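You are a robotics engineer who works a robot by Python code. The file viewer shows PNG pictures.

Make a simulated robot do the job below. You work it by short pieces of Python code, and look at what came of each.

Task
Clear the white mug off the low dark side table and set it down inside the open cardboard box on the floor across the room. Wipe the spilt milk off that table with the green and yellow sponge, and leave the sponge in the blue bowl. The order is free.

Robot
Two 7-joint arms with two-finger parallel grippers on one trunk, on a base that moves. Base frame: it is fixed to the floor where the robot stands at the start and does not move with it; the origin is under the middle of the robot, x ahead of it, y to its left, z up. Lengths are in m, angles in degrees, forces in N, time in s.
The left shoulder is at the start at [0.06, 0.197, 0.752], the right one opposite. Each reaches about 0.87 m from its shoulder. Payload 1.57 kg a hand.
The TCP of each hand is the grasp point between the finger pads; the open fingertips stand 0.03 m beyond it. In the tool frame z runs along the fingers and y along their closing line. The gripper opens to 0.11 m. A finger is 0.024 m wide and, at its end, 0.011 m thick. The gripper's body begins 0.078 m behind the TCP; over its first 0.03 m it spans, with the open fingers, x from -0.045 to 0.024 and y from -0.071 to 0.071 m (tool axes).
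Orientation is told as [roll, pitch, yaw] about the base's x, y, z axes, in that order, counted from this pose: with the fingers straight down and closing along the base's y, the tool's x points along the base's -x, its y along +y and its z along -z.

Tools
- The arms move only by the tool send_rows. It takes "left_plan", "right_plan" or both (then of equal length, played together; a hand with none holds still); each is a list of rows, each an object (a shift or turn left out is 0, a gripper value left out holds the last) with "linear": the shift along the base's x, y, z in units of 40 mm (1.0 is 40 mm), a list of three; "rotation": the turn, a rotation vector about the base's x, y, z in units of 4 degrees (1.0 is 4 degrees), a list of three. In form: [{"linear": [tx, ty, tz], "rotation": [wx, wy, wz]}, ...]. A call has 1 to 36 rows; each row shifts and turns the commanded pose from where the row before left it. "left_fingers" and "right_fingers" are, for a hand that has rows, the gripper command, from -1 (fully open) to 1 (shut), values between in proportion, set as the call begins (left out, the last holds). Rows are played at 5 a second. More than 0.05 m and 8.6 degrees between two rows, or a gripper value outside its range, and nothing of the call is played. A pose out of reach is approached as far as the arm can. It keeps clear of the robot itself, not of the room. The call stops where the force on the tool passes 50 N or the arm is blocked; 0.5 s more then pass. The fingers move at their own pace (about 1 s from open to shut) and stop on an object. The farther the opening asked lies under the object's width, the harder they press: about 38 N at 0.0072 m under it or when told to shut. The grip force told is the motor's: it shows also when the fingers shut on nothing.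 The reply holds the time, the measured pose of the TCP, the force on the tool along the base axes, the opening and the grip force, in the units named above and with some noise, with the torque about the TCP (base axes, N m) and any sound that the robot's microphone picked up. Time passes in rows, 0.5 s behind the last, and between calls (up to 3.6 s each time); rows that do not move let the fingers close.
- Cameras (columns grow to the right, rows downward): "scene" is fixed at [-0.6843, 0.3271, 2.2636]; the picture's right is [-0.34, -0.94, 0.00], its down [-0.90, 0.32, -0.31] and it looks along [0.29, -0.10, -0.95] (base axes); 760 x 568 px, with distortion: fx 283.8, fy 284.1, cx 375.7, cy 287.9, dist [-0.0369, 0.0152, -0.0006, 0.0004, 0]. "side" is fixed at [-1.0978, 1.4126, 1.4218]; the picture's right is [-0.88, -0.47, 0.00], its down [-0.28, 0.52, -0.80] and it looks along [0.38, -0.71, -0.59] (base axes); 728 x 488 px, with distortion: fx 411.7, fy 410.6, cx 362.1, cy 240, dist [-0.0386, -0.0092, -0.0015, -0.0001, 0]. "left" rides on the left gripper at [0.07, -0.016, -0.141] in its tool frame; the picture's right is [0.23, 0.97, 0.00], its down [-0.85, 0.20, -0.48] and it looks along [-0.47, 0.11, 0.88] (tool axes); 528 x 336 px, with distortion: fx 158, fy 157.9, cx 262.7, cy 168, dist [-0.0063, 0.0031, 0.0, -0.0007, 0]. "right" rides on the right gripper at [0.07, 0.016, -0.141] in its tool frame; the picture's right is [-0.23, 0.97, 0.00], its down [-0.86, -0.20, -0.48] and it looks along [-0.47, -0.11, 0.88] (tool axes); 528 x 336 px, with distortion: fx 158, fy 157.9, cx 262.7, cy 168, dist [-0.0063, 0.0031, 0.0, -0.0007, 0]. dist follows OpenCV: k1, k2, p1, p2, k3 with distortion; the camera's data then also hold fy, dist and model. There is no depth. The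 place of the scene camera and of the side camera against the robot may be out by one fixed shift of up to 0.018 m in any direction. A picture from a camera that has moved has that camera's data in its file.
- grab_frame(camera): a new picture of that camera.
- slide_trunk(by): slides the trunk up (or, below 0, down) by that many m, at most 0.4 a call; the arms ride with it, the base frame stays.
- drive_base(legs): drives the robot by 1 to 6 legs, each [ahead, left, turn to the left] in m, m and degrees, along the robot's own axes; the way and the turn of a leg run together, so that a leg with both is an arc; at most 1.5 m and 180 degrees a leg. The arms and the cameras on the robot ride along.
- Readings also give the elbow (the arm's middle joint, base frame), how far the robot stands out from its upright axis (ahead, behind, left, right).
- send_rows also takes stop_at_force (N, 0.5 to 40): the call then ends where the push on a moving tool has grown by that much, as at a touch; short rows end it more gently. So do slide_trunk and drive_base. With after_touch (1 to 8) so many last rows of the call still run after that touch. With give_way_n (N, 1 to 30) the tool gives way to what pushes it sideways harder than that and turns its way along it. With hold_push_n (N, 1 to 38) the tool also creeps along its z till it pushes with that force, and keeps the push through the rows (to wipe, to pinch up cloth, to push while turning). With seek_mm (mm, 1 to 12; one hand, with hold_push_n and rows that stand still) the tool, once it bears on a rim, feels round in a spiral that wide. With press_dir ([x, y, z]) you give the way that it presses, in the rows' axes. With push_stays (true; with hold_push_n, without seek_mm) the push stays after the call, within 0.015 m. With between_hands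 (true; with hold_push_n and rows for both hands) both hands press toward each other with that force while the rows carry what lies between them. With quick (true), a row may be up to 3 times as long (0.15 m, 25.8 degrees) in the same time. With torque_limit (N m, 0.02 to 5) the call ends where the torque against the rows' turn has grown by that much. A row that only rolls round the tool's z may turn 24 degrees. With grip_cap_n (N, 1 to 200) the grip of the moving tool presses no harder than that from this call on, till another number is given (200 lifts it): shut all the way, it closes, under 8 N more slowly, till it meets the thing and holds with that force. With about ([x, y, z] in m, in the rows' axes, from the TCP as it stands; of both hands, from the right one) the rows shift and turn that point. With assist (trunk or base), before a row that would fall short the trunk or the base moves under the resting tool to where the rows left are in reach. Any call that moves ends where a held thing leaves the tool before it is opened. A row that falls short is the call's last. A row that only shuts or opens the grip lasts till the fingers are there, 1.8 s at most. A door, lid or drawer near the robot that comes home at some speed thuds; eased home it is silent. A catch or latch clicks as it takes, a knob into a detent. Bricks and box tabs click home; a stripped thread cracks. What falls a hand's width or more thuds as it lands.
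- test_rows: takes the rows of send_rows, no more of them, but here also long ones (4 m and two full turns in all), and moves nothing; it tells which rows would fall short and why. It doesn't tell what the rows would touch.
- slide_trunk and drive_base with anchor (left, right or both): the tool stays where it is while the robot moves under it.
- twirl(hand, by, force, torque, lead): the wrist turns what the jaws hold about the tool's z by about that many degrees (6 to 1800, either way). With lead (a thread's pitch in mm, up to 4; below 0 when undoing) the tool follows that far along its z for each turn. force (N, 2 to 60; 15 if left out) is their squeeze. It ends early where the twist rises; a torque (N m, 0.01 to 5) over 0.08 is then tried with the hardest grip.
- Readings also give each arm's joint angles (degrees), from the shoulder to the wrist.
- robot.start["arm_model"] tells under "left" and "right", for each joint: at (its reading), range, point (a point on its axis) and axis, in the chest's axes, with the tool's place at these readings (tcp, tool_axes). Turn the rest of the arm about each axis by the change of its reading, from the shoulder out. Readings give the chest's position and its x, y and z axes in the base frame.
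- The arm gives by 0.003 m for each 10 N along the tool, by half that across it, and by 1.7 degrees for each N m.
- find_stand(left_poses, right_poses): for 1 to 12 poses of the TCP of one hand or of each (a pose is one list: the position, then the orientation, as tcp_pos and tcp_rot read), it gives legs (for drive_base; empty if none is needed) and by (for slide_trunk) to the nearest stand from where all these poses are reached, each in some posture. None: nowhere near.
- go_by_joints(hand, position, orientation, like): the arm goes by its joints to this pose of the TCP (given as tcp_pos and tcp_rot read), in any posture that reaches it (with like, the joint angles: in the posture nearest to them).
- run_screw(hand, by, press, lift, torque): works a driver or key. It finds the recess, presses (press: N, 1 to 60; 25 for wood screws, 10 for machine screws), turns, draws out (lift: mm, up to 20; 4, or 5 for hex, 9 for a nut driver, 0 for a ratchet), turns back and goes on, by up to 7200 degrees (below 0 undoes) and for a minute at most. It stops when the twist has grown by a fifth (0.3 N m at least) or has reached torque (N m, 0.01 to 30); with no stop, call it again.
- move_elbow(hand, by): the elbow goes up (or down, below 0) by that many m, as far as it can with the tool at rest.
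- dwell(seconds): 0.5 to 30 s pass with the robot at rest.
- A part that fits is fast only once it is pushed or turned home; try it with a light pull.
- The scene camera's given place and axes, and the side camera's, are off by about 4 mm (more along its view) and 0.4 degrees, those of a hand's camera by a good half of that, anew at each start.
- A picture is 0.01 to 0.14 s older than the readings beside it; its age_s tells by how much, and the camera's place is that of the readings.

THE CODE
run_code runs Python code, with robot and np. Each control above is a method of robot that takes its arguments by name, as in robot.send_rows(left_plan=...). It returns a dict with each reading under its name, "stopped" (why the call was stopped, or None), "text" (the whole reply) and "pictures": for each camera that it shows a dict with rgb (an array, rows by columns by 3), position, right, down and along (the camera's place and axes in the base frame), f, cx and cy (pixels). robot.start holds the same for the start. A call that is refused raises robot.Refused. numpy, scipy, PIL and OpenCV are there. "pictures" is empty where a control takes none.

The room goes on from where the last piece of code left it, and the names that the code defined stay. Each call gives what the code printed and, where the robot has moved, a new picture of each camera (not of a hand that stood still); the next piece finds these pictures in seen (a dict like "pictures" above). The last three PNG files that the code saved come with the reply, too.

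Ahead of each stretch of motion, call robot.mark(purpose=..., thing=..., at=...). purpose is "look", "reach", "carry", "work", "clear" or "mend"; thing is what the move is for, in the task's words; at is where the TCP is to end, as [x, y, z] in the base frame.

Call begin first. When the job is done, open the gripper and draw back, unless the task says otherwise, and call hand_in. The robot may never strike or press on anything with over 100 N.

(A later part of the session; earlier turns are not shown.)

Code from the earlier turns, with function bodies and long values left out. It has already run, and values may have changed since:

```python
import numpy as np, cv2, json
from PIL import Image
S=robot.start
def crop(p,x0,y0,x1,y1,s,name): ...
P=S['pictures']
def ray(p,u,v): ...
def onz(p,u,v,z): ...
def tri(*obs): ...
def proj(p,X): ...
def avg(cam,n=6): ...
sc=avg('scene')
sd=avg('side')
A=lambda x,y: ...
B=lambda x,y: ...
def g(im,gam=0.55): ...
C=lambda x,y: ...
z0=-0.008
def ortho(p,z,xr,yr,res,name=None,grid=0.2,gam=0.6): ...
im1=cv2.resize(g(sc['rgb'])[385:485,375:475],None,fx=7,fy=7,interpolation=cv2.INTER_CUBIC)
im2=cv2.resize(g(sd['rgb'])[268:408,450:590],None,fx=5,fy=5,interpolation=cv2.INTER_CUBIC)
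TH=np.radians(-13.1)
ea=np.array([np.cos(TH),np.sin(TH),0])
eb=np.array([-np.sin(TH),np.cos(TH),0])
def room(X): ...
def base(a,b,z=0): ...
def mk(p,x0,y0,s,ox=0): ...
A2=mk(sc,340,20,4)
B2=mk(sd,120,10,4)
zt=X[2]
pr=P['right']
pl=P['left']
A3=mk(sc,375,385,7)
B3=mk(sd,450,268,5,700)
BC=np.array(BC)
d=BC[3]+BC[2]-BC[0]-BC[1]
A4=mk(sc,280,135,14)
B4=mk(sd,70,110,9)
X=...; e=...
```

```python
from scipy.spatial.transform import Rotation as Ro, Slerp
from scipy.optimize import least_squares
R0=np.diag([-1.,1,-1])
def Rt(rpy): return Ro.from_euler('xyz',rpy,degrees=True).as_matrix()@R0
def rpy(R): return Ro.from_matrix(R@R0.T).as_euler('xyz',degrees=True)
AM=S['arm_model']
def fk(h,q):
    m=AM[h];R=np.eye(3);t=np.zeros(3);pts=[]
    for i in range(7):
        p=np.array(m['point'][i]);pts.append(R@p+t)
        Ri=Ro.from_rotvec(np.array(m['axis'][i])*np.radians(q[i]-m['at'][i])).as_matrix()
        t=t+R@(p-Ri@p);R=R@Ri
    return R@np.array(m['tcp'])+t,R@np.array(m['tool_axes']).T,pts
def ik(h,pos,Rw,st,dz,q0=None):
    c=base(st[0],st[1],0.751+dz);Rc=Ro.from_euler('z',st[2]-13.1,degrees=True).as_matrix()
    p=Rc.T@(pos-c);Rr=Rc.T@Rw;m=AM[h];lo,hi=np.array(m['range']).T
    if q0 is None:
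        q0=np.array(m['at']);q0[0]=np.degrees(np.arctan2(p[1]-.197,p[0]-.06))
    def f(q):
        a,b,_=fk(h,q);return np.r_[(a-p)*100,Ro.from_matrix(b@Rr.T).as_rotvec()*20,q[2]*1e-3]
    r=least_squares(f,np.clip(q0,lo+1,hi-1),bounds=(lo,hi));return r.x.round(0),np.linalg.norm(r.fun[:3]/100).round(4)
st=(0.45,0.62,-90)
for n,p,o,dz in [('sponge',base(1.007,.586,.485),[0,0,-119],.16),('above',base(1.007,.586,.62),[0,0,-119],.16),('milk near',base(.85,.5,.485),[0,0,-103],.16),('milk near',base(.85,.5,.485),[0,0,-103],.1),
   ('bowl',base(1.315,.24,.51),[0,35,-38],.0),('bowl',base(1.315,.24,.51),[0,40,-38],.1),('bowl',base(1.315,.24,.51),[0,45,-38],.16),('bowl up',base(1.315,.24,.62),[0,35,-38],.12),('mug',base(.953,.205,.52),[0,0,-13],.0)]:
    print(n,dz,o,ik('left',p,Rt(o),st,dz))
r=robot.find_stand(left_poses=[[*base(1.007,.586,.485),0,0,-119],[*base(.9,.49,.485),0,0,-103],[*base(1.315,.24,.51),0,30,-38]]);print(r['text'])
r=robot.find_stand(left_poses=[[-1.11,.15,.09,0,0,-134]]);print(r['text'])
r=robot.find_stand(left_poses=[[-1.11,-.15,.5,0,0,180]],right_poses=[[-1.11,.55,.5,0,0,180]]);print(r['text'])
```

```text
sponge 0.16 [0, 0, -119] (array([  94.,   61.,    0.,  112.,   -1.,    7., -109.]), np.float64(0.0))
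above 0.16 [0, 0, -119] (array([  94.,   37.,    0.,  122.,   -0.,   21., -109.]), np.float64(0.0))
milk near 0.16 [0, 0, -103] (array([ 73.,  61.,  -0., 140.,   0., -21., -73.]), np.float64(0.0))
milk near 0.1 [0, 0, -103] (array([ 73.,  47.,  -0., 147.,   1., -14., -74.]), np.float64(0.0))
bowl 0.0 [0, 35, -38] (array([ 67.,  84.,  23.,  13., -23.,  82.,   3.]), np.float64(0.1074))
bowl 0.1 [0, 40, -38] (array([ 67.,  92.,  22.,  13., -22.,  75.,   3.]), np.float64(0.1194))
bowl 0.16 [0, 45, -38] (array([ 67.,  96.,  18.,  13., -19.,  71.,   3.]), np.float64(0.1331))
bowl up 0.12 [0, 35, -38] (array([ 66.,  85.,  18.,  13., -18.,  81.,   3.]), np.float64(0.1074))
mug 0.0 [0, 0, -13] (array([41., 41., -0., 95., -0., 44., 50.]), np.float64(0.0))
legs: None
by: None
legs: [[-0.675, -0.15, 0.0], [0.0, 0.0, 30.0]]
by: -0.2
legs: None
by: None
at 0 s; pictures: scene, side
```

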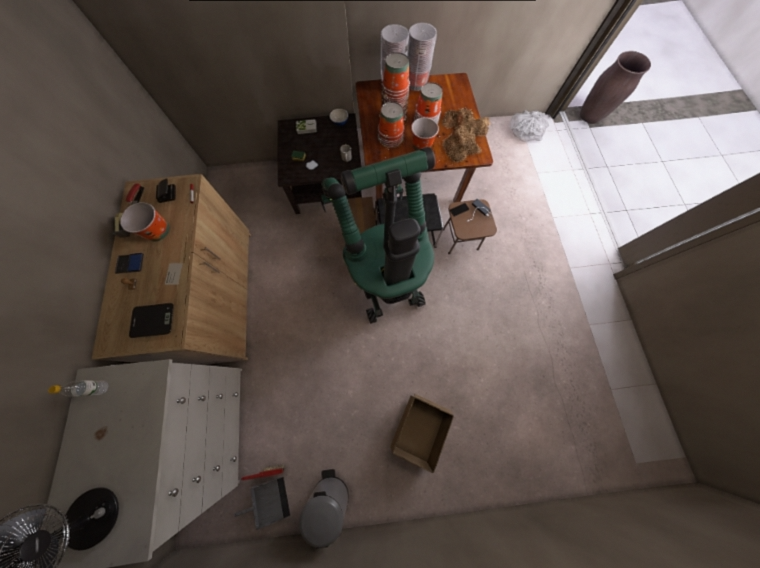

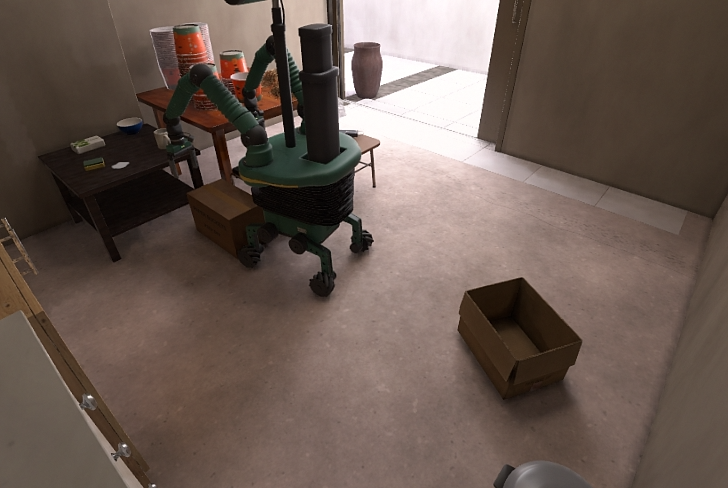

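```python
for st in [(0.45,0.63,-90),(0.47,0.62,-90)]:
  for n,p,o,dz in [('bowl',base(1.315,.24,.51),[0,-30,-38],.0),('bowl',base(1.315,.24,.51),[0,-35,-38],.0),('bowl',base(1.315,.24,.51),[0,-40,-38],.1),('bowl',base(1.315,.24,.51),[0,-45,-38],.16),('bowl up',base(1.315,.24,.62),[0,-35,-38],.12)]:
    print(st,n,dz,o,ik('left',p,Rt(o),st,dz))
def rect_d(Pn,r):
    dx=np.maximum(np.maximum(r[0]-Pn[:,0],Pn[:,0]-r[1]),0);dy=np.maximum(np.maximum(r[2]-Pn[:,1],Pn[:,1]-r[3]),0);return np.hypot(dx,dy).min()
OB=dict(carton=(.275,.725,.01,.27),stool=(.28,.62,-.49,.03),table=(.755,1.42,.1,.76),cab=(-1.3,.63,1.12,1.7),brown=(.2,.58,-.88,-.52))
t=np.linspace(-1,1,21)
FP=np.vstack([np.c_[.31*t,0*t+.245],np.c_[.31*t,0*t-.245],np.c_[0*t+.31,.245*t],np.c_[0*t-.32,.245*t]])
def rot2(d): a=np.radians(d);return np.array([[np.cos(a),-np.sin(a)],[np.sin(a),np.cos(a)]])
def Vm(d):
    a=np.radians(d)
    if abs(a)<1e-6: return np.eye(2)
    return np.array([[np.sin(a),-(1-np.cos(a))],[1-np.cos(a),np.sin(a)]])/a
def sim(st,legs,twist=True):
    st=np.array(st,float)
    for L in legs:
        cl={k:[] for k in OB}
        for s in np.linspace(0,1,41):
            d=(Vm(L[2]*s) if twist else np.eye(2))@np.array(L[:2])*s
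            c=st[:2]+rot2(st[2])@d;h=st[2]+L[2]*s
            Pn=FP@rot2(h).T+c
            for k,r in OB.items(): cl[k].append(rect_d(Pn,r))
        st=np.r_[c,h];print(np.round(L,3),'->',st.round(3),{k:(round(min(v),3),int(np.argmin(v))) for k,v in cl.items()})
    return st
def leg(s0,s1):
    d=rot2(-s0[2])@(np.array(s1[:2])-np.array(s0[:2]));dh=s1[2]-s0[2]
    return [*np.linalg.solve(Vm(dh),d),dh]
s0=(0,0,13.0);s1=(-.22,.33,-10);s2=(.08,.68,-90);s3=(.46,.63,-90)
Ls=[leg(s0,s1),leg(s1,s2),leg(s2,s3)]
sim(s0,Ls);sim(s0,Ls[:1],False);
```

```text
(0.45, 0.63, -90) bowl 0.0 [0, -30, -38] (array([63., 86.,  1., 13., -3., 50.,  3.]), np.float64(0.0005))
(0.45, 0.63, -90) bowl 0.0 [0, -35, -38] (array([63., 75.,  0., 39., -2., 31.,  3.]), np.float64(0.0))
(0.45, 0.63, -90) bowl 0.1 [0, -40, -38] (array([63., 86., -0., 38., -5., 16.,  6.]), np.float64(0.0))
(0.45, 0.63, -90) bowl 0.16 [0, -45, -38] (array([63., 98., -0., 28., -9.,  9., 10.]), np.float64(0.0))
(0.45, 0.63, -90) bowl up 0.12 [0, -35, -38] (array([63., 76.,  0., 39., -2., 31.,  3.]), np.float64(0.0))
(0.47, 0.62, -90) bowl 0.0 [0, -30, -38] (array([63., 72.,  0., 43., -2., 35.,  3.]), np.float64(0.0))
(0.47, 0.62, -90) bowl 0.0 [0, -35, -38] (array([63., 68.,  0., 53., -3., 24.,  4.]), np.float64(0.0))
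(0.47, 0.62, -90) bowl 0.1 [0, -40, -38] (array([63., 79., -0., 52., -9.,  9., 10.]), np.float64(0.0))
(0.47, 0.62, -90) bowl 0.16 [0, -45, -38] (array([ 63.,  90.,  -0.,  46.,  58.,  -2., -57.]), np.float64(0.0))
(0.47, 0.62, -90) bowl up 0.12 [0, -35, -38] (array([63., 69.,  0., 53., -3., 23.,  4.]), np.float64(0.0))
[ -0.213   0.338 -23.   ] -> [ -0.22   0.33 -10.  ] {'carton': (np.float64(0.0), 0), 'stool': (np.float64(0.0), 0), 'table': (np.float64(0.448), 0), 'cab': (np.float64(0.493), 40), 'brown': (np.float64(0.307), 0)}
[ -0.082   0.494 -80.   ] -> [ 8.0e-02  6.8e-01 -9.0e+01] {'carton': (np.float64(0.1), 40), 'stool': (np.float64(0.235), 0), 'table': (np.float64(0.43), 40), 'cab': (np.float64(0.095), 32), 'brown': (np.float64(0.577), 0)}
[0.05 0.38 0.  ] -> [  0.46   0.63 -90.  ] {'carton': (np.float64(0.05), 40), 'stool': (np.float64(0.29), 40), 'table': (np.float64(0.05), 40), 'cab': (np.float64(0.12), 0), 'brown': (np.float64(0.84), 40)}
[ -0.213   0.338 -23.   ] -> [ -0.283   0.281 -10.   ] {'carton': (np.float64(0.0), 0), 'stool': (np.float64(0.0), 0), 'table': (np.float64(0.448), 0), 'cab': (np.float64(0.542), 40), 'brown': (np.float64(0.307), 0)}
at 0 s; pictures: none, as the robot has not moved
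```

```python
def stand(r):
    x,y,h=r['robot x, y, heading'];q=room([x,y,0]);return np.array([q[0],q[1],h+13.1])
robot.mark(purpose='reach',thing='green and yellow sponge',at=base(1.007,.586,.485).round(3).tolist())
s1=(-.23,.31,-9)
L=leg(s0,s1);print(L)
r=robot.drive_base(legs=[[float(v) for v in L]]);print(r['text']);print(stand(r))
```

```text
[np.float64(-0.22039245010055958), np.float64(0.31979898612783786), -22.0]
time: 2.6
left_tcp_pos: [0.4055, 0.3786, 0.5271]
left_tcp_rot: [0.0, 0.1, -22.6]
left_ft_force: [-0.7, 0.7, 0.4]
left_torque: [0.05, 0.0, -0.03]
left_gripper_width: 0.1099
left_grasp_force: 0.0
left_joint angles: [3.9, 37.3, -0.7, 100.4, 0.5, 42.3, -4.9]
left_elbow: [0.1785, 0.4514, 0.978]
right_tcp_pos: [0.1539, 0.0355, 0.5446]
right_tcp_rot: [0.0, 0.2, -22.7]
right_ft_force: [-0.2, -0.1, -0.6]
right_torque: [-0.01, 0.0, -0.03]
right_gripper_width: 0.11
right_grasp_force: 0.0
right_joint angles: [-2.6, 22.1, -0.1, 124.1, 0.0, 33.8, 2.5]
right_elbow: [-0.0351, 0.1046, 1.0258]
trunk travel left (down, up): [-0.247, 0.743]
robot x, y, heading: [-0.1539, 0.361, -23.0]
stands out: [0.558, 0.328, 0.303, 0.303]
chest position: [-0.1557, 0.3609, 0.7503]
chest axes: [[0.9225, -0.386, -0.0024], [0.386, 0.9225, -0.0002], [0.0023, -0.0007, 1.0]]
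[-0.2317  0.3167 -9.9   ]
at 3 s; pictures: scene, right, left, side
```

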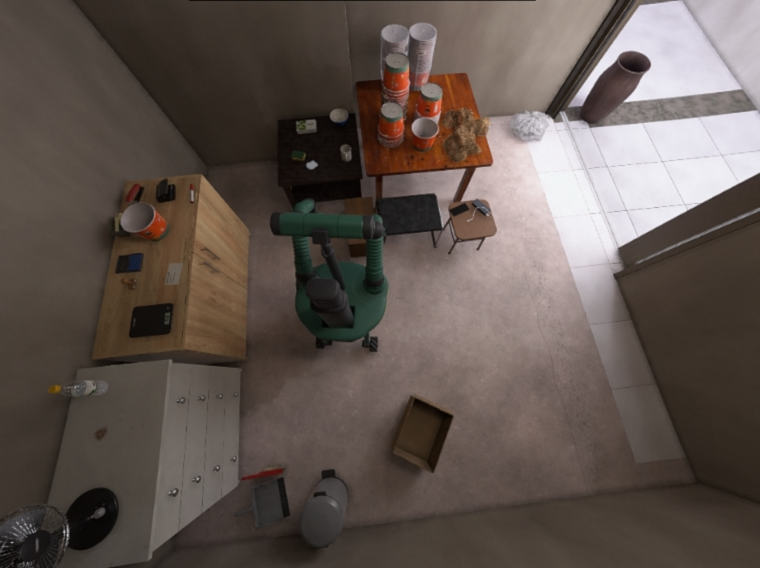

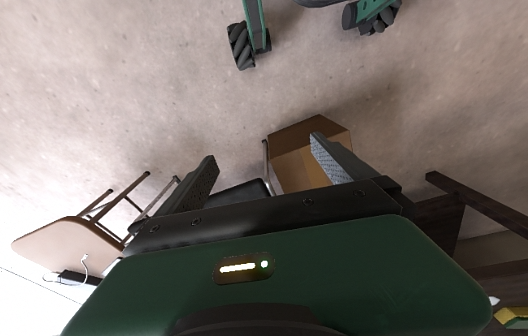

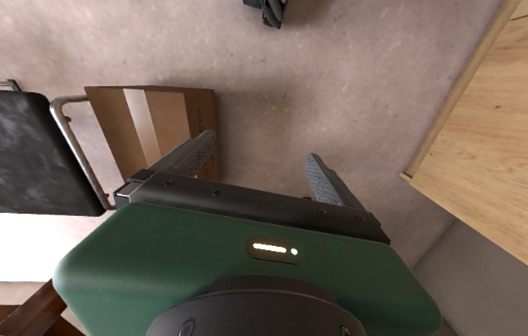

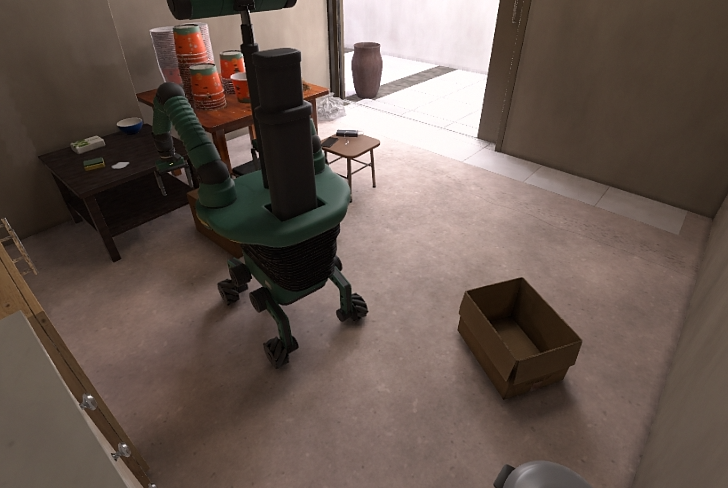

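```python
P1=dict(seen)
cur=stand(r);s2=(.06,.68,-89)
L=leg(cur,s2);sim(cur,[L])
for s in np.linspace(0,1,6):
    c=cur[:2]+rot2(cur[2])@Vm(L[2]*s)@np.array(L[:2])*s;h=cur[2]+L[2]*s
    print(c.round(2),round(h),(c+rot2(h)@[.51,.233]).round(2),(c+rot2(h)@[.41,-.18]).round(2))
print('carton floor corner',room(onz(P1['left'],215,90,0)),'cab corner',room(onz(P1['left'],401,176,0)),room(onz(P1['left'],507,3,0)))
print('table leg',room(onz(P1['right'],425,177,0)), room(onz(P1['right'],432,171,0)))
print('carton top',room(tri((P1['left'],185,92),(P1['right'],349,131))[0]))
def inrob(X,st): q=room(X);return (rot2(-st[2])@(q[:2]-st[:2])).round(3)
for uv in [(236,69),(227,26),(254,66)]: print('wheel',inrob(onz(P1['right'],*uv,.06),cur))
sc=avg('scene');sd=avg('side')
crop(g(sd['rgb']),20,90,230,270,5,'b.png');crop(g(sd['rgb']),145,118,185,158,20,'c.png')
ortho(sc,.445,(.6,1.7),(-.4,.7),.0012,'a.png',grid=.1);
```

```text
[ -0.094   0.496 -79.1  ] -> [ 6.0e-02  6.8e-01 -8.9e+01] {'carton': (np.float64(0.104), 40), 'stool': (np.float64(0.243), 0), 'table': (np.float64(0.445), 40), 'cab': (np.float64(0.096), 33), 'brown': (np.float64(0.568), 0)}
[-0.23  0.32] -10 [0.31 0.46] [0.14 0.07]
[-0.22  0.42] -26 [0.34 0.41] [0.07 0.08]
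[-0.18  0.51] -42 [0.36 0.35] [0.01 0.1 ]
[-0.12  0.59] -57 [0.35 0.28] [-0.05  0.15]
[-0.03  0.65] -73 [0.34 0.23] [-0.09  0.2 ]
[0.06 0.68] -89 [0.3  0.17] [-0.11  0.27]
carton floor corner [0.2723 0.2788 0.    ] cab corner [0.6022 1.1698 0.    ] [-0.019   1.1911  0.    ]
table leg [0.7902 0.7009 0.    ] [0.7645 0.731  0.    ]
carton top [0.2718 0.2732 0.2557]
wheel [ 0.283 -0.241]
wheel [ 0.17  -0.234]
wheel [ 0.288 -0.18 ]
at 3 s; pictures: b.png, c.png, a.png
```

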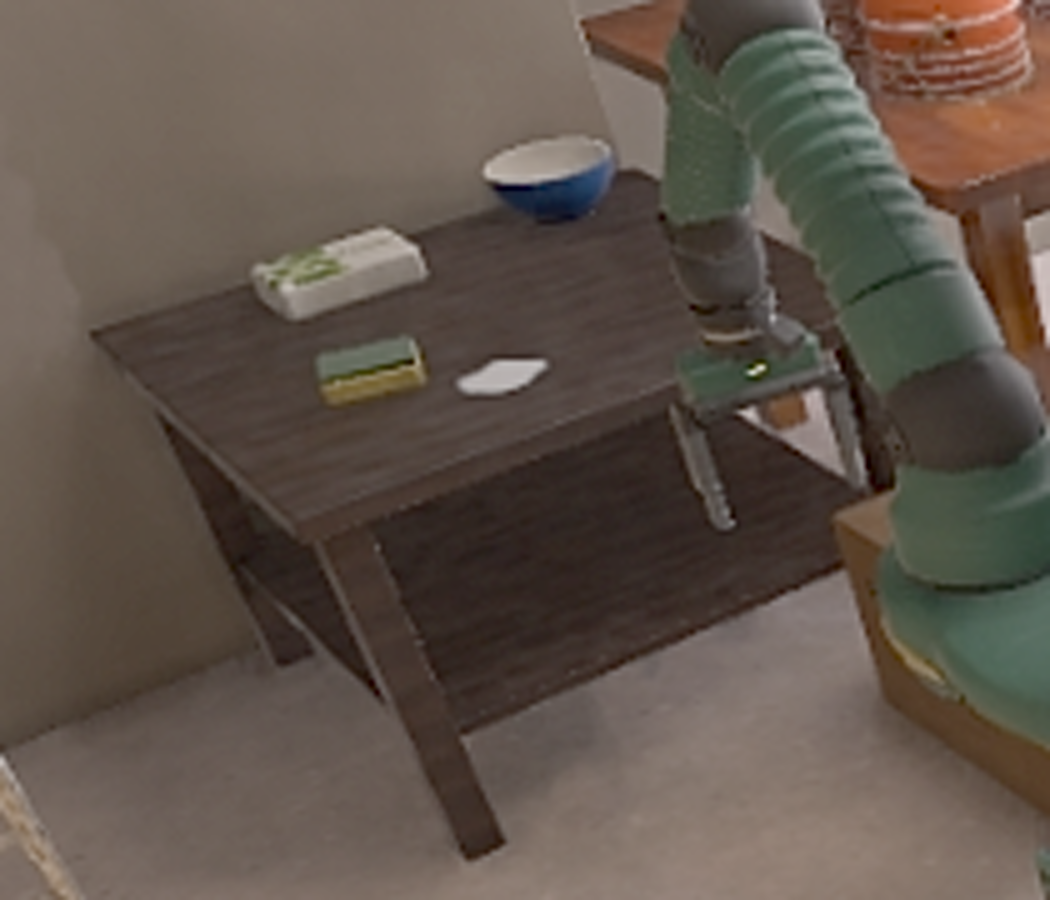

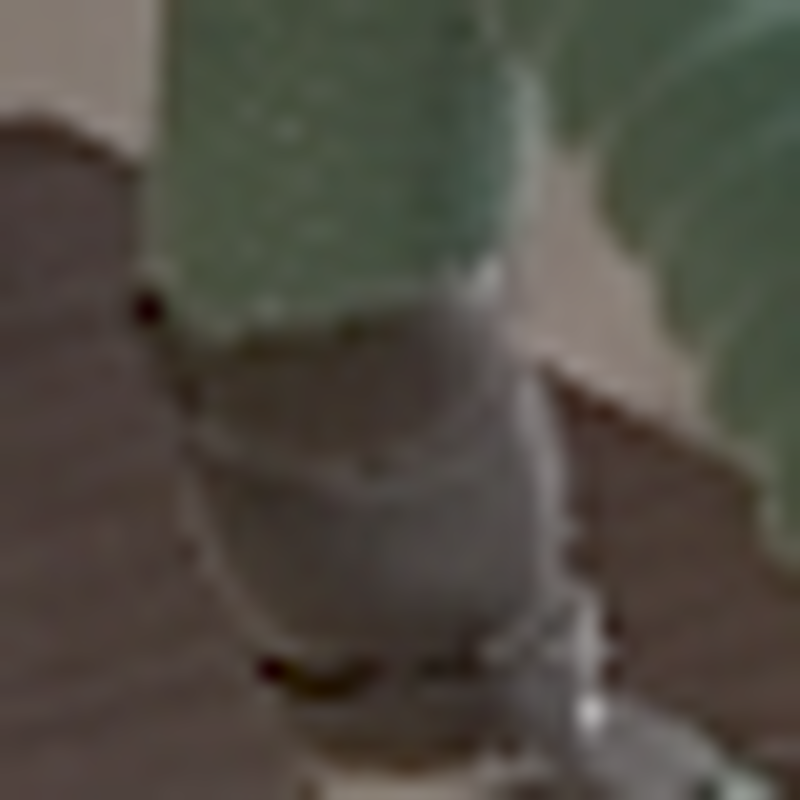

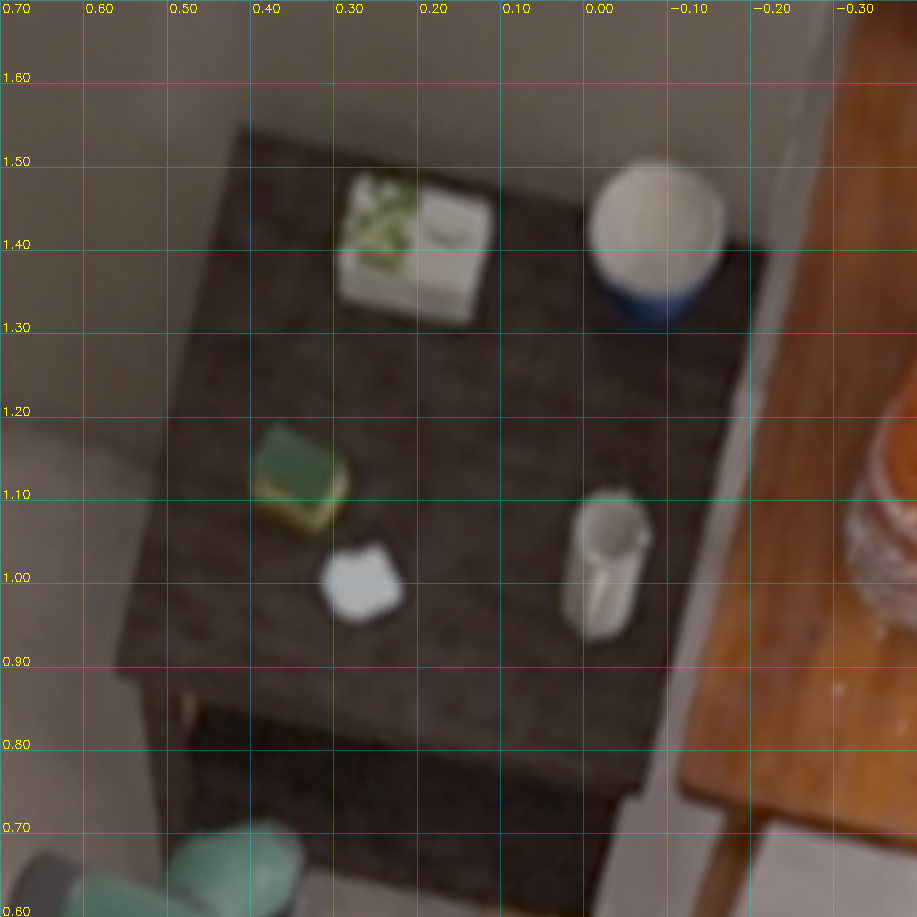

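```python
r=robot.drive_base(legs=[[float(v) for v in L]]);print(r['stopped'],stand(r))
if not r['stopped']:
    r=robot.slide_trunk(by=0.13);print(r['text']);print(stand(r))
from scipy.interpolate import CubicSpline, PchipInterpolator
def pose(r,h='left'): return np.array(r[h+'_tcp_pos'],float),Rt(r[h+'_tcp_rot'])
def rows_from(Ps,Rs):
    out=[]
    for i in range(1,len(Ps)):
        out.append(dict(linear=((Ps[i]-Ps[i-1])/.04).tolist(),rotation=(np.degrees(Ro.from_matrix(Rs[i]@Rs[i-1].T).as_rotvec())/4).tolist()))
    return out
def path(pts,Ra,Rb,step=.035,rstep=6,n=None,ease=True):
    pts=np.array(pts,float);d=np.r_[0,np.cumsum(np.linalg.norm(np.diff(pts,axis=0),axis=1))]
    sp=CubicSpline(d/d[-1],pts,bc_type='natural')
    ang=np.degrees(Ro.from_matrix(Rb@Ra.T).magnitude())
    if n is None: n=int(np.ceil(max(d[-1]/step,ang/rstep)))+(2 if ease else 0)
    w=np.ones(n)
    if ease and n>=5: w[0]=w[-1]=.35;w[1]=w[-2]=.7
    s=np.r_[0,np.cumsum(w)]/w.sum();s=np.clip(s,0,1)
    Rs=Slerp([0,1],Ro.from_matrix([Ra,Rb]))(s).as_matrix()
    return rows_from(sp(s),Rs)
def rep(r):
    print('stopped',r['stopped'],'t',r['time'],'room',room(r['left_tcp_pos']),'rot',r['left_tcp_rot'],'F',r['left_ft_force'],'T',r['left_torque'],'w',r['left_gripper_width'],r['left_grasp_force'],'q',r['left_joint angles'],'chest',r['chest position'][2])
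```

```text
None [ 4.940e-02  6.705e-01 -8.950e+01]
time: 8.7
left_tcp_pos: [0.3189, 0.0928, 0.6563]
left_tcp_rot: [-0.1, 0.2, -102.7]
left_ft_force: [-0.7, -0.3, -0.3]
left_torque: [-0.01, 0.0, 0.01]
left_gripper_width: 0.1099
left_grasp_force: 0.0
left_joint angles: [4.0, 37.4, -0.7, 100.4, 0.6, 42.2, -5.1]
left_elbow: [0.3503, 0.3248, 1.1086]
right_tcp_pos: [-0.0638, 0.2811, 0.6738]
right_tcp_rot: [-0.1, 0.2, -102.7]
right_ft_force: [-0.4, -0.3, 0.6]
right_torque: [0.0, -0.01, -0.02]
right_gripper_width: 0.11
right_grasp_force: 0.0
right_joint angles: [-2.9, 22.1, -0.2, 124.2, 0.0, 33.7, 2.7]
right_elbow: [-0.026, 0.4817, 1.1596]
trunk travel left (down, up): [-0.377, 0.613]
robot x, y, heading: [0.2, 0.6418, -102.6]
stands out: [0.558, 0.321, 0.304, 0.297]
chest position: [0.2023, 0.6404, 0.8823]
chest axes: [[-0.2192, -0.9757, -0.0022], [0.9757, -0.2192, -0.0002], [-0.0003, -0.0022, 1.0]]
[ 4.930e-02  6.704e-01 -8.950e+01]
at 9 s; pictures: scene, right, left, side
```

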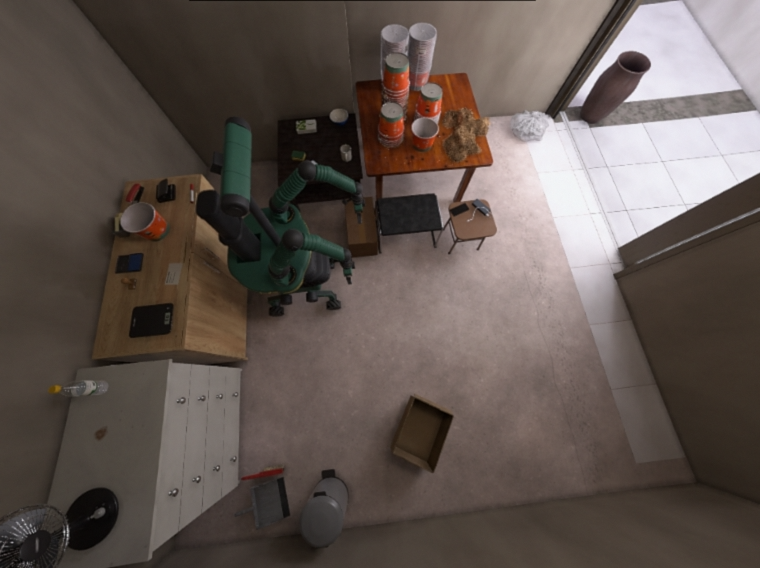

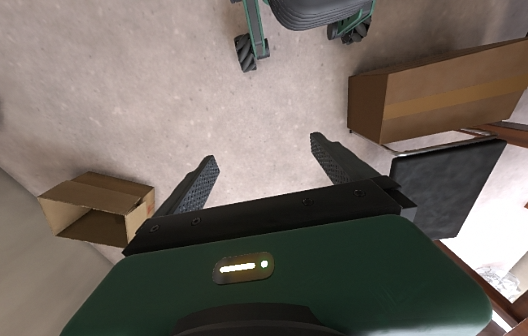

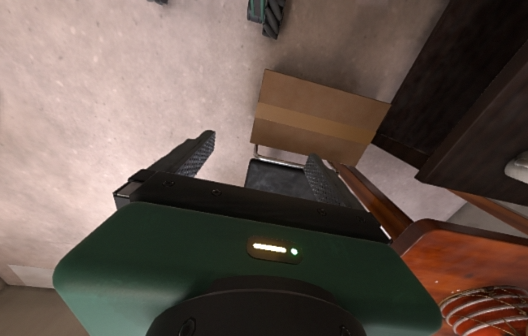

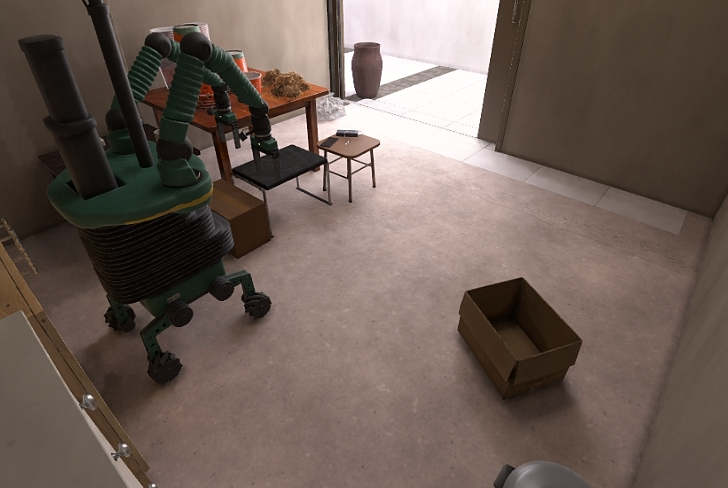

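```python
P2=dict(seen);cur=stand(r)
print('carton',room(tri((P2['left'],265,69),(P2['right'],387,74))[0]),room(onz(P2['left'],390,103,.255)),'wheel',inrob(onz(P2['left'],278,38,.06),cur))
p0,Ra=pose(r);Rsp=Rt([0,0,-118.9])
rows=path([p0,base(.52,.37,.635),base(.596,.626,.60)],Ra,Rsp,step=.04)
t=robot.test_rows(left_plan=rows);print(len(rows),t['text'])
```

```text
carton [0.2708 0.268  0.2467] [0.6827 0.2736 0.255 ] wheel [0.286 0.242]
17 every row is in reach
at 9 s; pictures: scene, side
```

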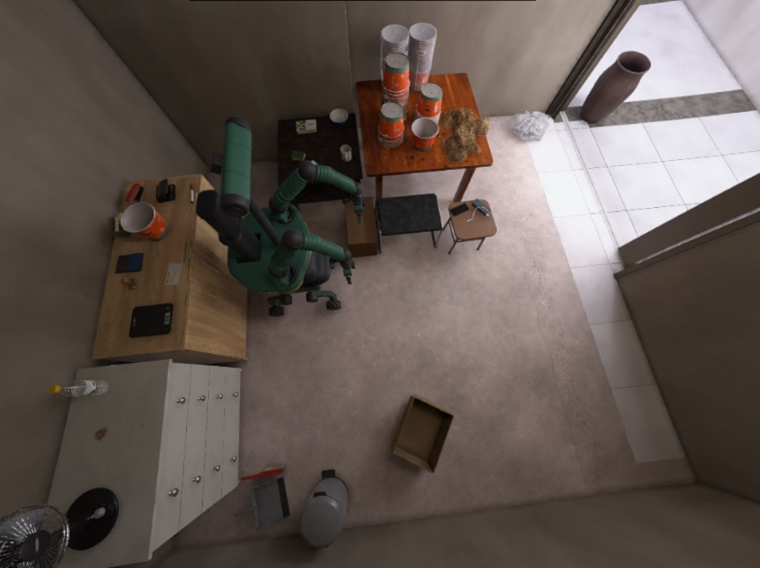

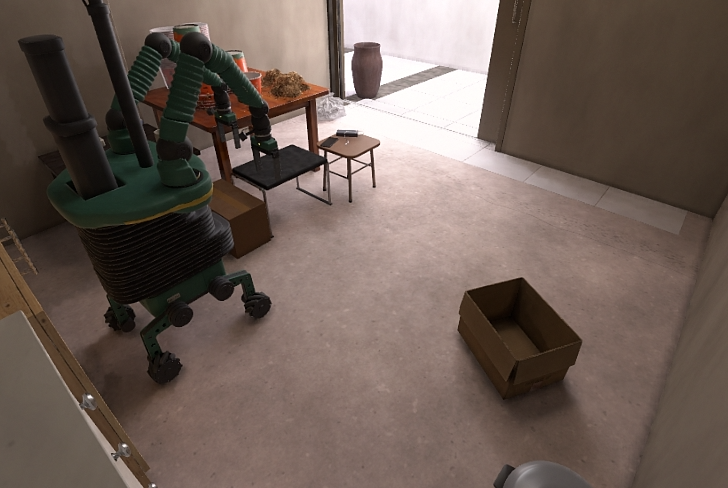

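```python
r=robot.send_rows(left_plan=rows);rep(r);print(stand(r),r['stands out'])
```

```text
stopped None t 13.1 room [0.5948 0.6263 0.6022] rot [0.3, -0.2, -118.8] F [-0.1, -0.1, 0.8] T [-0.02, 0.01, 0.0] w 0.1099 0.1 q [96.4, 33.2, 4.9, 125.8, -6.5, 21.1, -102.4] chest 0.8811
[ 4.930e-02  6.704e-01 -8.950e+01] [0.458, 0.322, 0.614, 0.297]
at 13 s; pictures: scene, left, side
```

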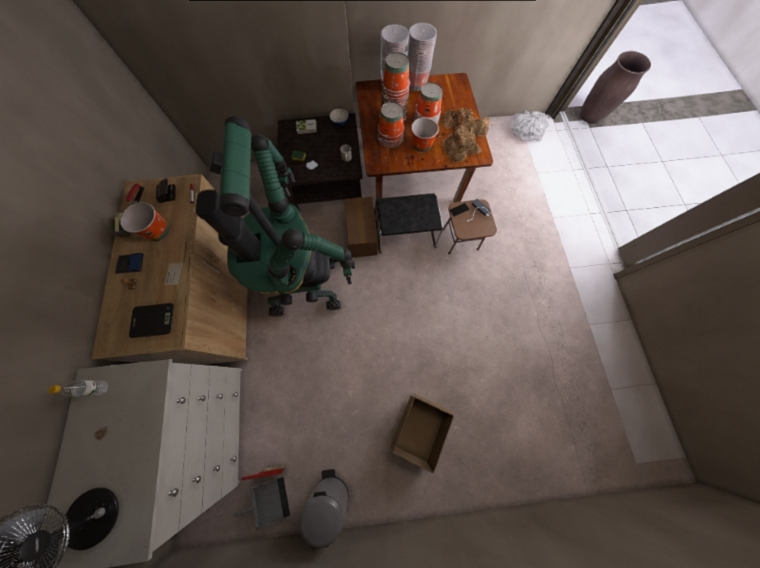

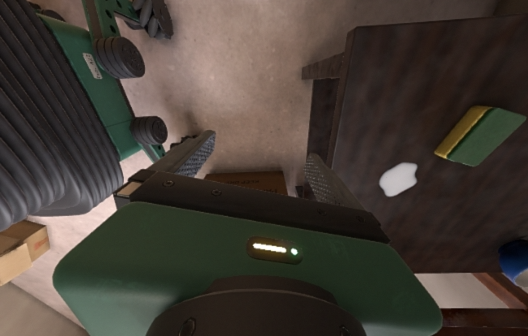

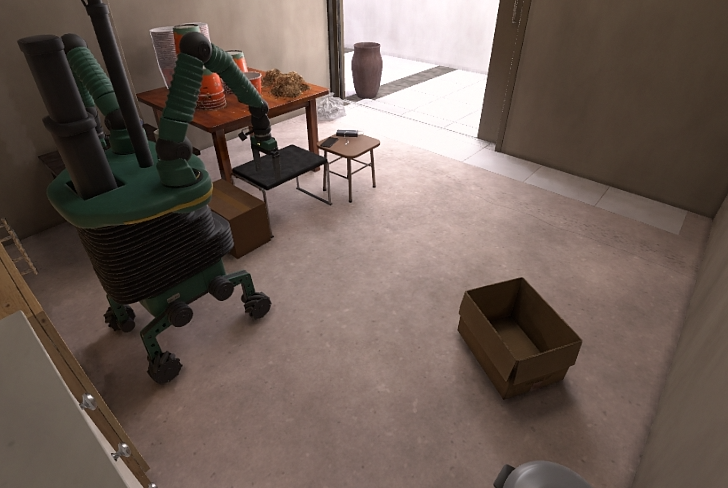

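```python
L3=avg('left',4);cur=stand(r)
print('corner',room(onz(L3,354,27,.445)),'edge',room(onz(L3,336,160,.445)),'leg',room(onz(L3,301,68,0)),'milk',room(onz(L3,398,179,.445)),room(tri((L3,398,179),A(364,525))[0]))
crop(g(L3['rgb']),360,80,528,220,6,'a.png')
s3=(.46,.63,-89.5);L=leg(cur,s3);sim(cur,[L])
r=robot.drive_base(legs=[[float(L[0]),float(L[1]),0.]]);rep(r);print(stand(r))
```

```text
corner [0.7343 0.7624 0.445 ] edge [0.7461 0.5475 0.445 ] leg [0.7547 0.7386 0.    ] milk [0.8948 0.493  0.445 ] [0.9116 0.4851 0.4375]
[0.044 0.41  0.   ] -> [  0.46   0.63 -89.5 ] {'carton': (np.float64(0.049), 40), 'stool': (np.float64(0.289), 40), 'table': (np.float64(0.047), 40), 'cab': (np.float64(0.127), 0), 'brown': (np.float64(0.838), 40)}
stopped None t 16.1 room [1.0111 0.5814 0.6022] rot [0.2, -0.3, -119.2] F [-1.0, 0.1, 0.1] T [0.01, 0.04, -0.02] w 0.1099 0.1 q [96.4, 33.1, 4.9, 125.8, -6.5, 21.1, -102.4] chest 0.8817
[  0.4676   0.6318 -89.9   ]
at 16 s; pictures: scene, right, left, side, a.png
```

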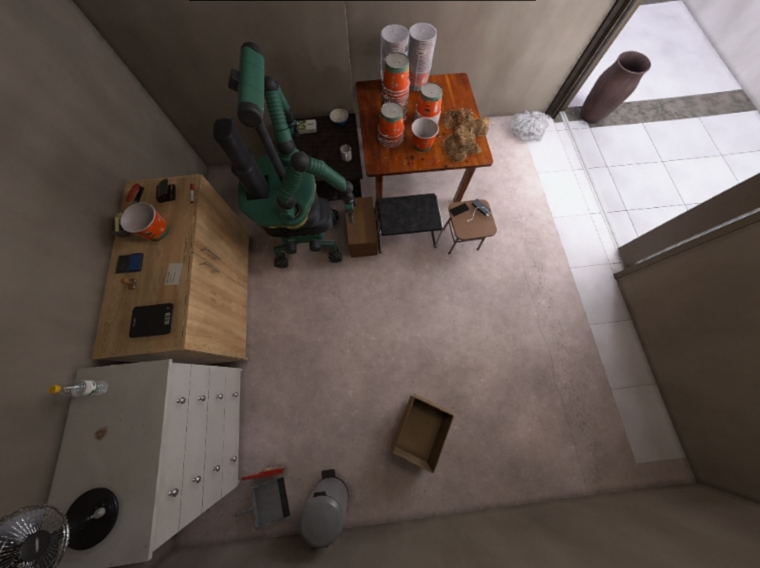

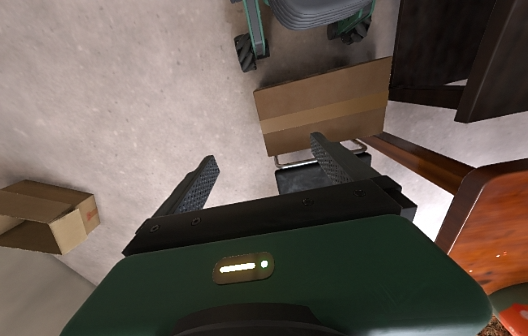

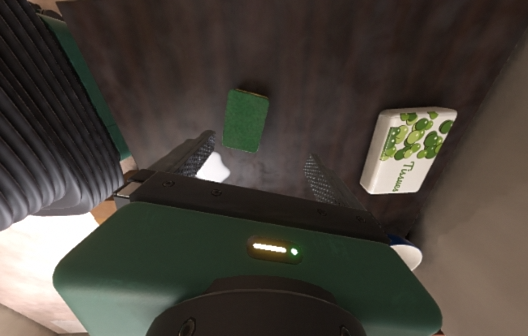

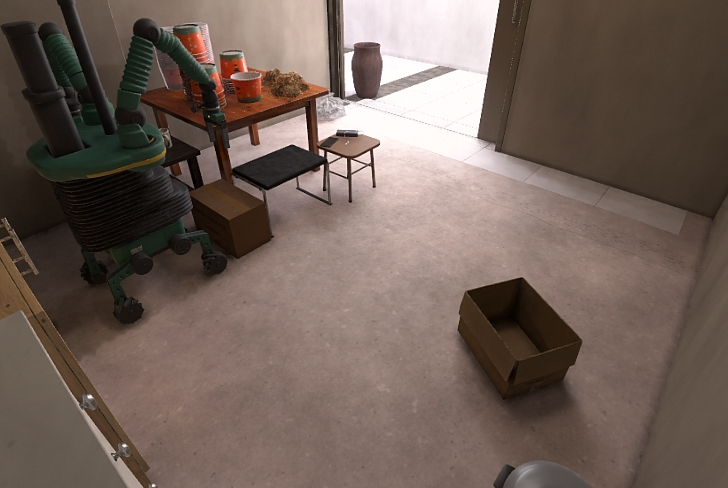

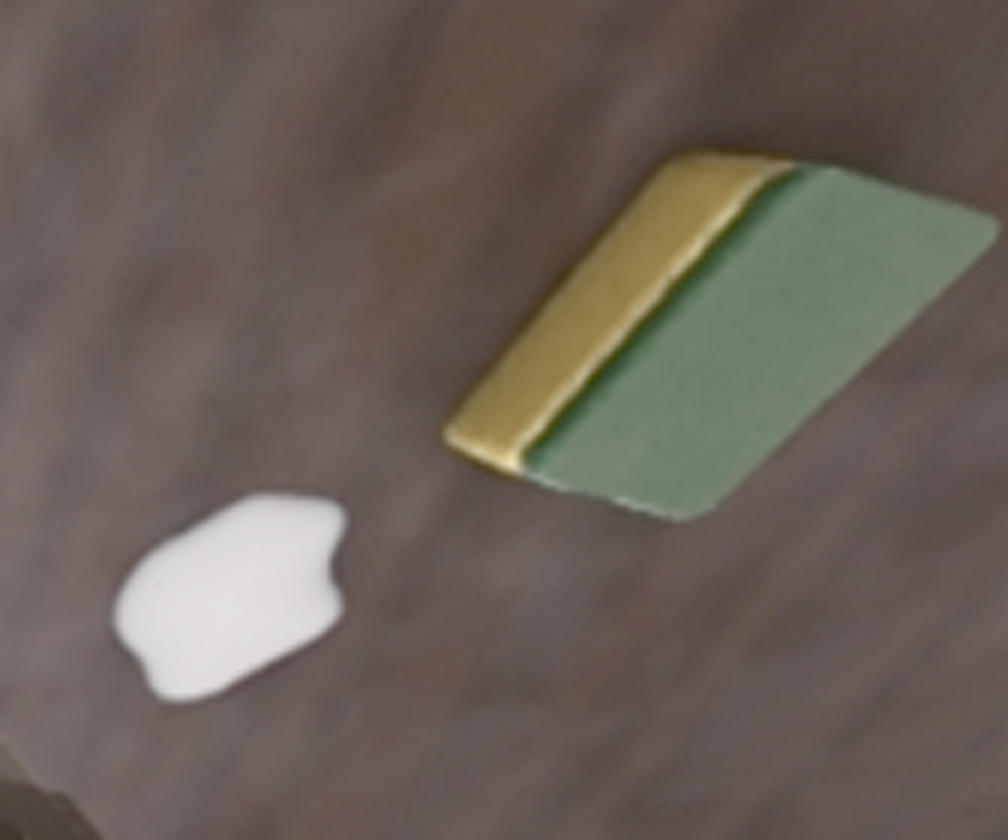

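```python
L4=avg('left',4);P4=dict(seen)
crop(g(L4['rgb']),180,75,300,195,8,'a.png')
crop(g(L4['rgb']),350,95,470,285,5,'b.png')
```

```text
at 16 s; pictures: a.png, b.png
```

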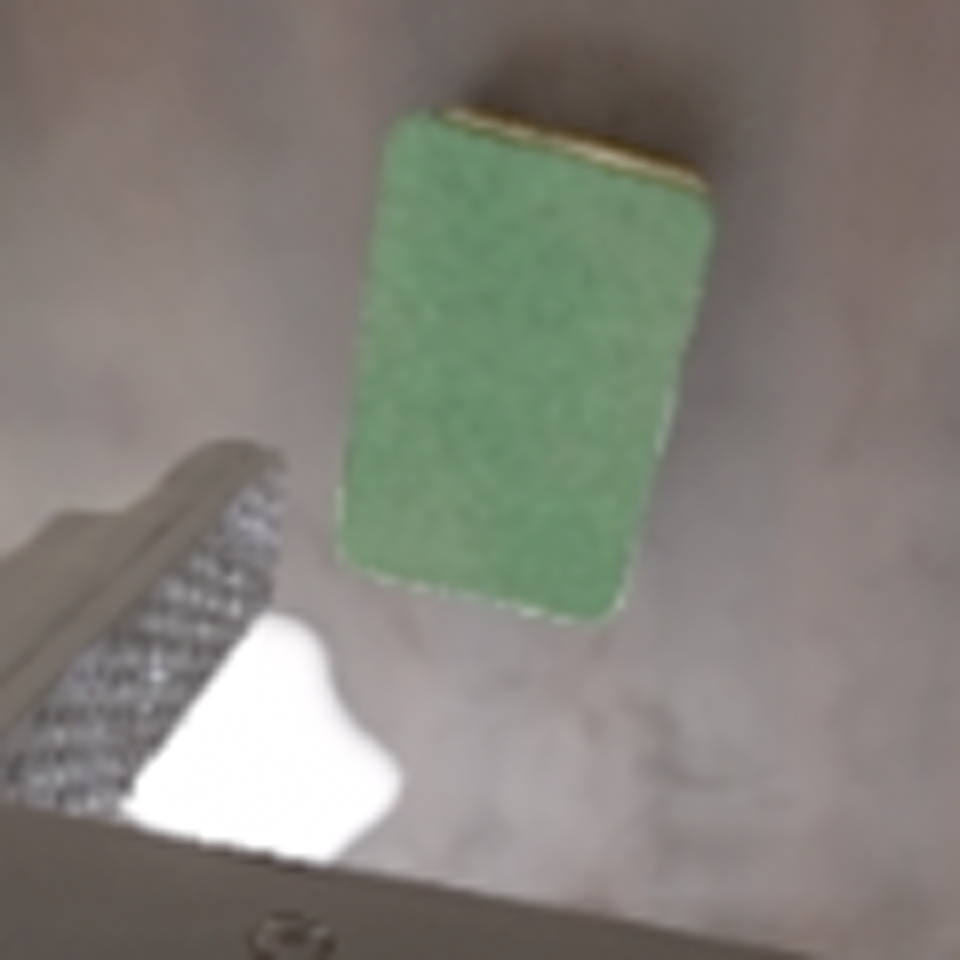

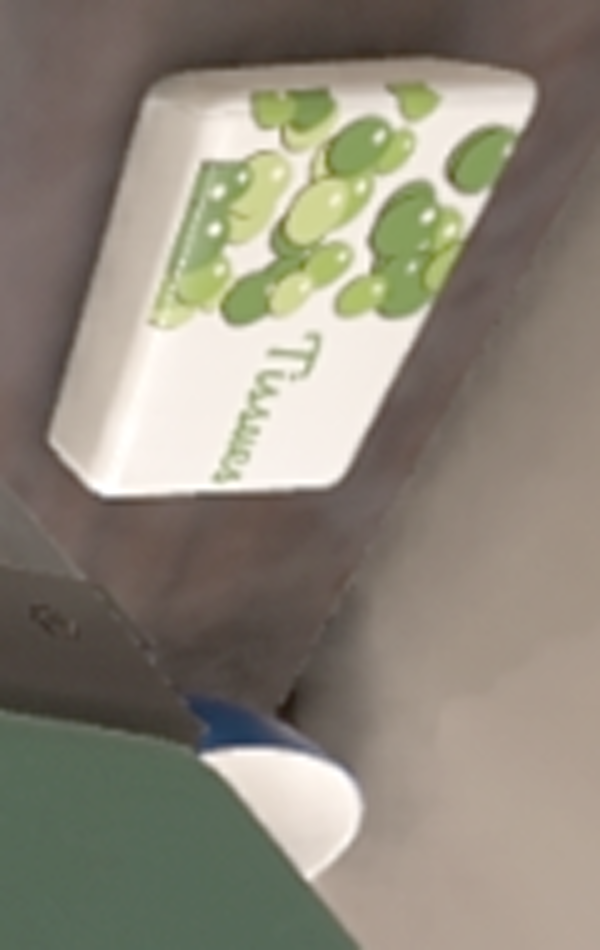

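```python
E3=mk(L3,360,80,6);E4=mk(L4,180,75,8)
SC=[]
for a,b in [((822,160),(390,103)),((1012,220),(722,200)),((697,524),(617,632)),((530,475),(330,563))]:
    X,e=tri(E3(*a),E4(*b));SC.append(room(X));print(room(X),e)
SC=np.array(SC);print(SC.mean(0),[np.linalg.norm(SC[i]-SC[i-1]).round(4) for i in range(4)])
d=SC[2]+SC[3]-SC[0]-SC[1];print('yaw room',np.degrees(np.arctan2(d[1],d[0])))
for a,b in [((343,608),(402,778)),((338,508),(290,615))]:
    X,e=tri(E3(*a),E4(*b));print('milk lobe',room(X),e)
def white(p,box,thr=140):
    im=p['rgb'].astype(int);m=np.zeros(im.shape[:2],np.uint8);x0,y0,x1,y1=box
    m[y0:y1,x0:x1]=(im[y0:y1,x0:x1].min(2)>thr);return m
m=white(L3,(375,158,422,200),120);c=max(cv2.findContours(m,cv2.RETR_EXTERNAL,cv2.CHAIN_APPROX_NONE)[0],key=len)[:,0]
MK=np.array([room(onz(L3,u,v,.44)) for u,v in c]);print(MK.min(0),MK.max(0),MK.mean(0))
print('sponge bottom corner',[room(onz(*E3(441,437),z)) for z in (.435,.44,.445)])
a=ortho(L3,.44,(.88,1.2),(.15,.45),.0005,grid=.05);b=ortho(L4,.44,(.88,1.2),(.15,.45),.0005,grid=.05)
Image.fromarray(np.hstack([a,b])).save('a.png')
# finger check
p,R=pose(r)
print(proj(L4,[p+R@[0,-.055,.03],p+R@[0,.055,.03],p+R@[0.012,-.055,.03],p+R@[0.012,.055,.03]]))
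```

```text
[0.965  0.6483 0.4792] [0.0004, 0.0004]
[1.0261 0.6289 0.4783] [0.0003, 0.0003]
[0.9994 0.5385 0.4787] [0.001, 0.001]
[0.9374 0.5586 0.4789] [0.0008, 0.0008]
[0.981975 0.593575 0.478775] [np.float64(0.0939), np.float64(0.0641), np.float64(0.0943), np.float64(0.0652)]
yaw room -106.77801530544295
milk lobe [0.9368 0.487  0.4476] [0.0005, 0.0005]
milk lobe [0.9155 0.5333 0.4481] [0.0019, 0.0019]
[0.8583 0.4429 0.44  ] [0.9424 0.531  0.44  ] [0.90081224 0.48995    0.44      ]
sponge bottom corner [array([0.9547, 0.5509, 0.435 ]), array([0.949 , 0.5533, 0.44  ]), array([0.9432, 0.5557, 0.445 ])]
[[214.28134117 142.29536722]
 [306.23258615 162.06831238]
 [215.21133714 132.08406027]
 [309.86195206 153.11844232]]
at 16 s; pictures: a.png
```

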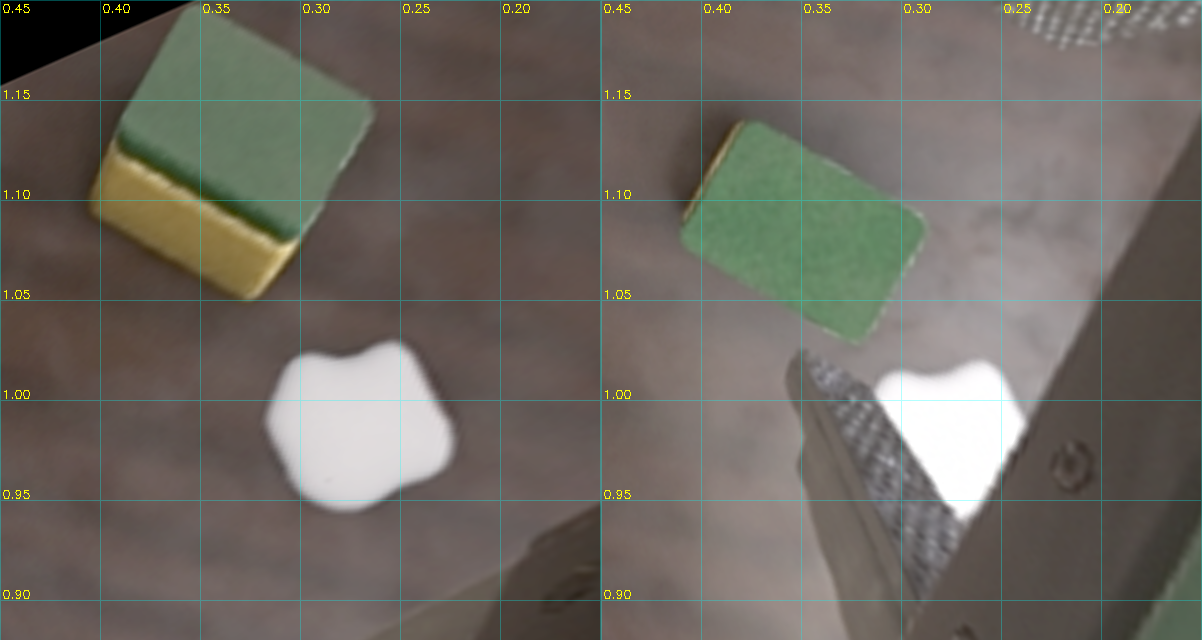

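```python
ZT=.449
gp=base(.982,.5936,.488);Rsp=Rt([0,0,-119.9])
robot.mark(purpose='reach',thing='green and yellow sponge',at=gp.round(3).tolist())
p0,Ra=pose(r)
rows=path([p0,base(.988,.591,.545),gp],Ra,Rsp,step=.025)
r=robot.send_rows(left_plan=rows,left_fingers=-0.65);rep(r)
L5=robot.grab_frame(camera='left')['pictures']['left']
im=g(L5['rgb']).copy();im=cv2.resize(im,None,fx=3,fy=3,interpolation=cv2.INTER_CUBIC)
for q in proj(L5,[base(*s) for s in SC]): cv2.circle(im,tuple(int(v) for v in (q+.5)*3),3,(255,0,0),-1)
Image.fromarray(im[150:700,400:1200]).save('a.png')
```

```text
stopped None t 17.9 room [0.9824 0.5931 0.4888] rot [0.0, -0.1, -119.8] F [-0.9, 0.0, 0.0] T [-0.01, 0.02, 0.03] w 0.0906 0.0 q [95.2, 52.8, 0.8, 124.8, -9.7, 2.4, -101.6] chest 0.8817
at 18 s; pictures: scene, left, side, a.png
```

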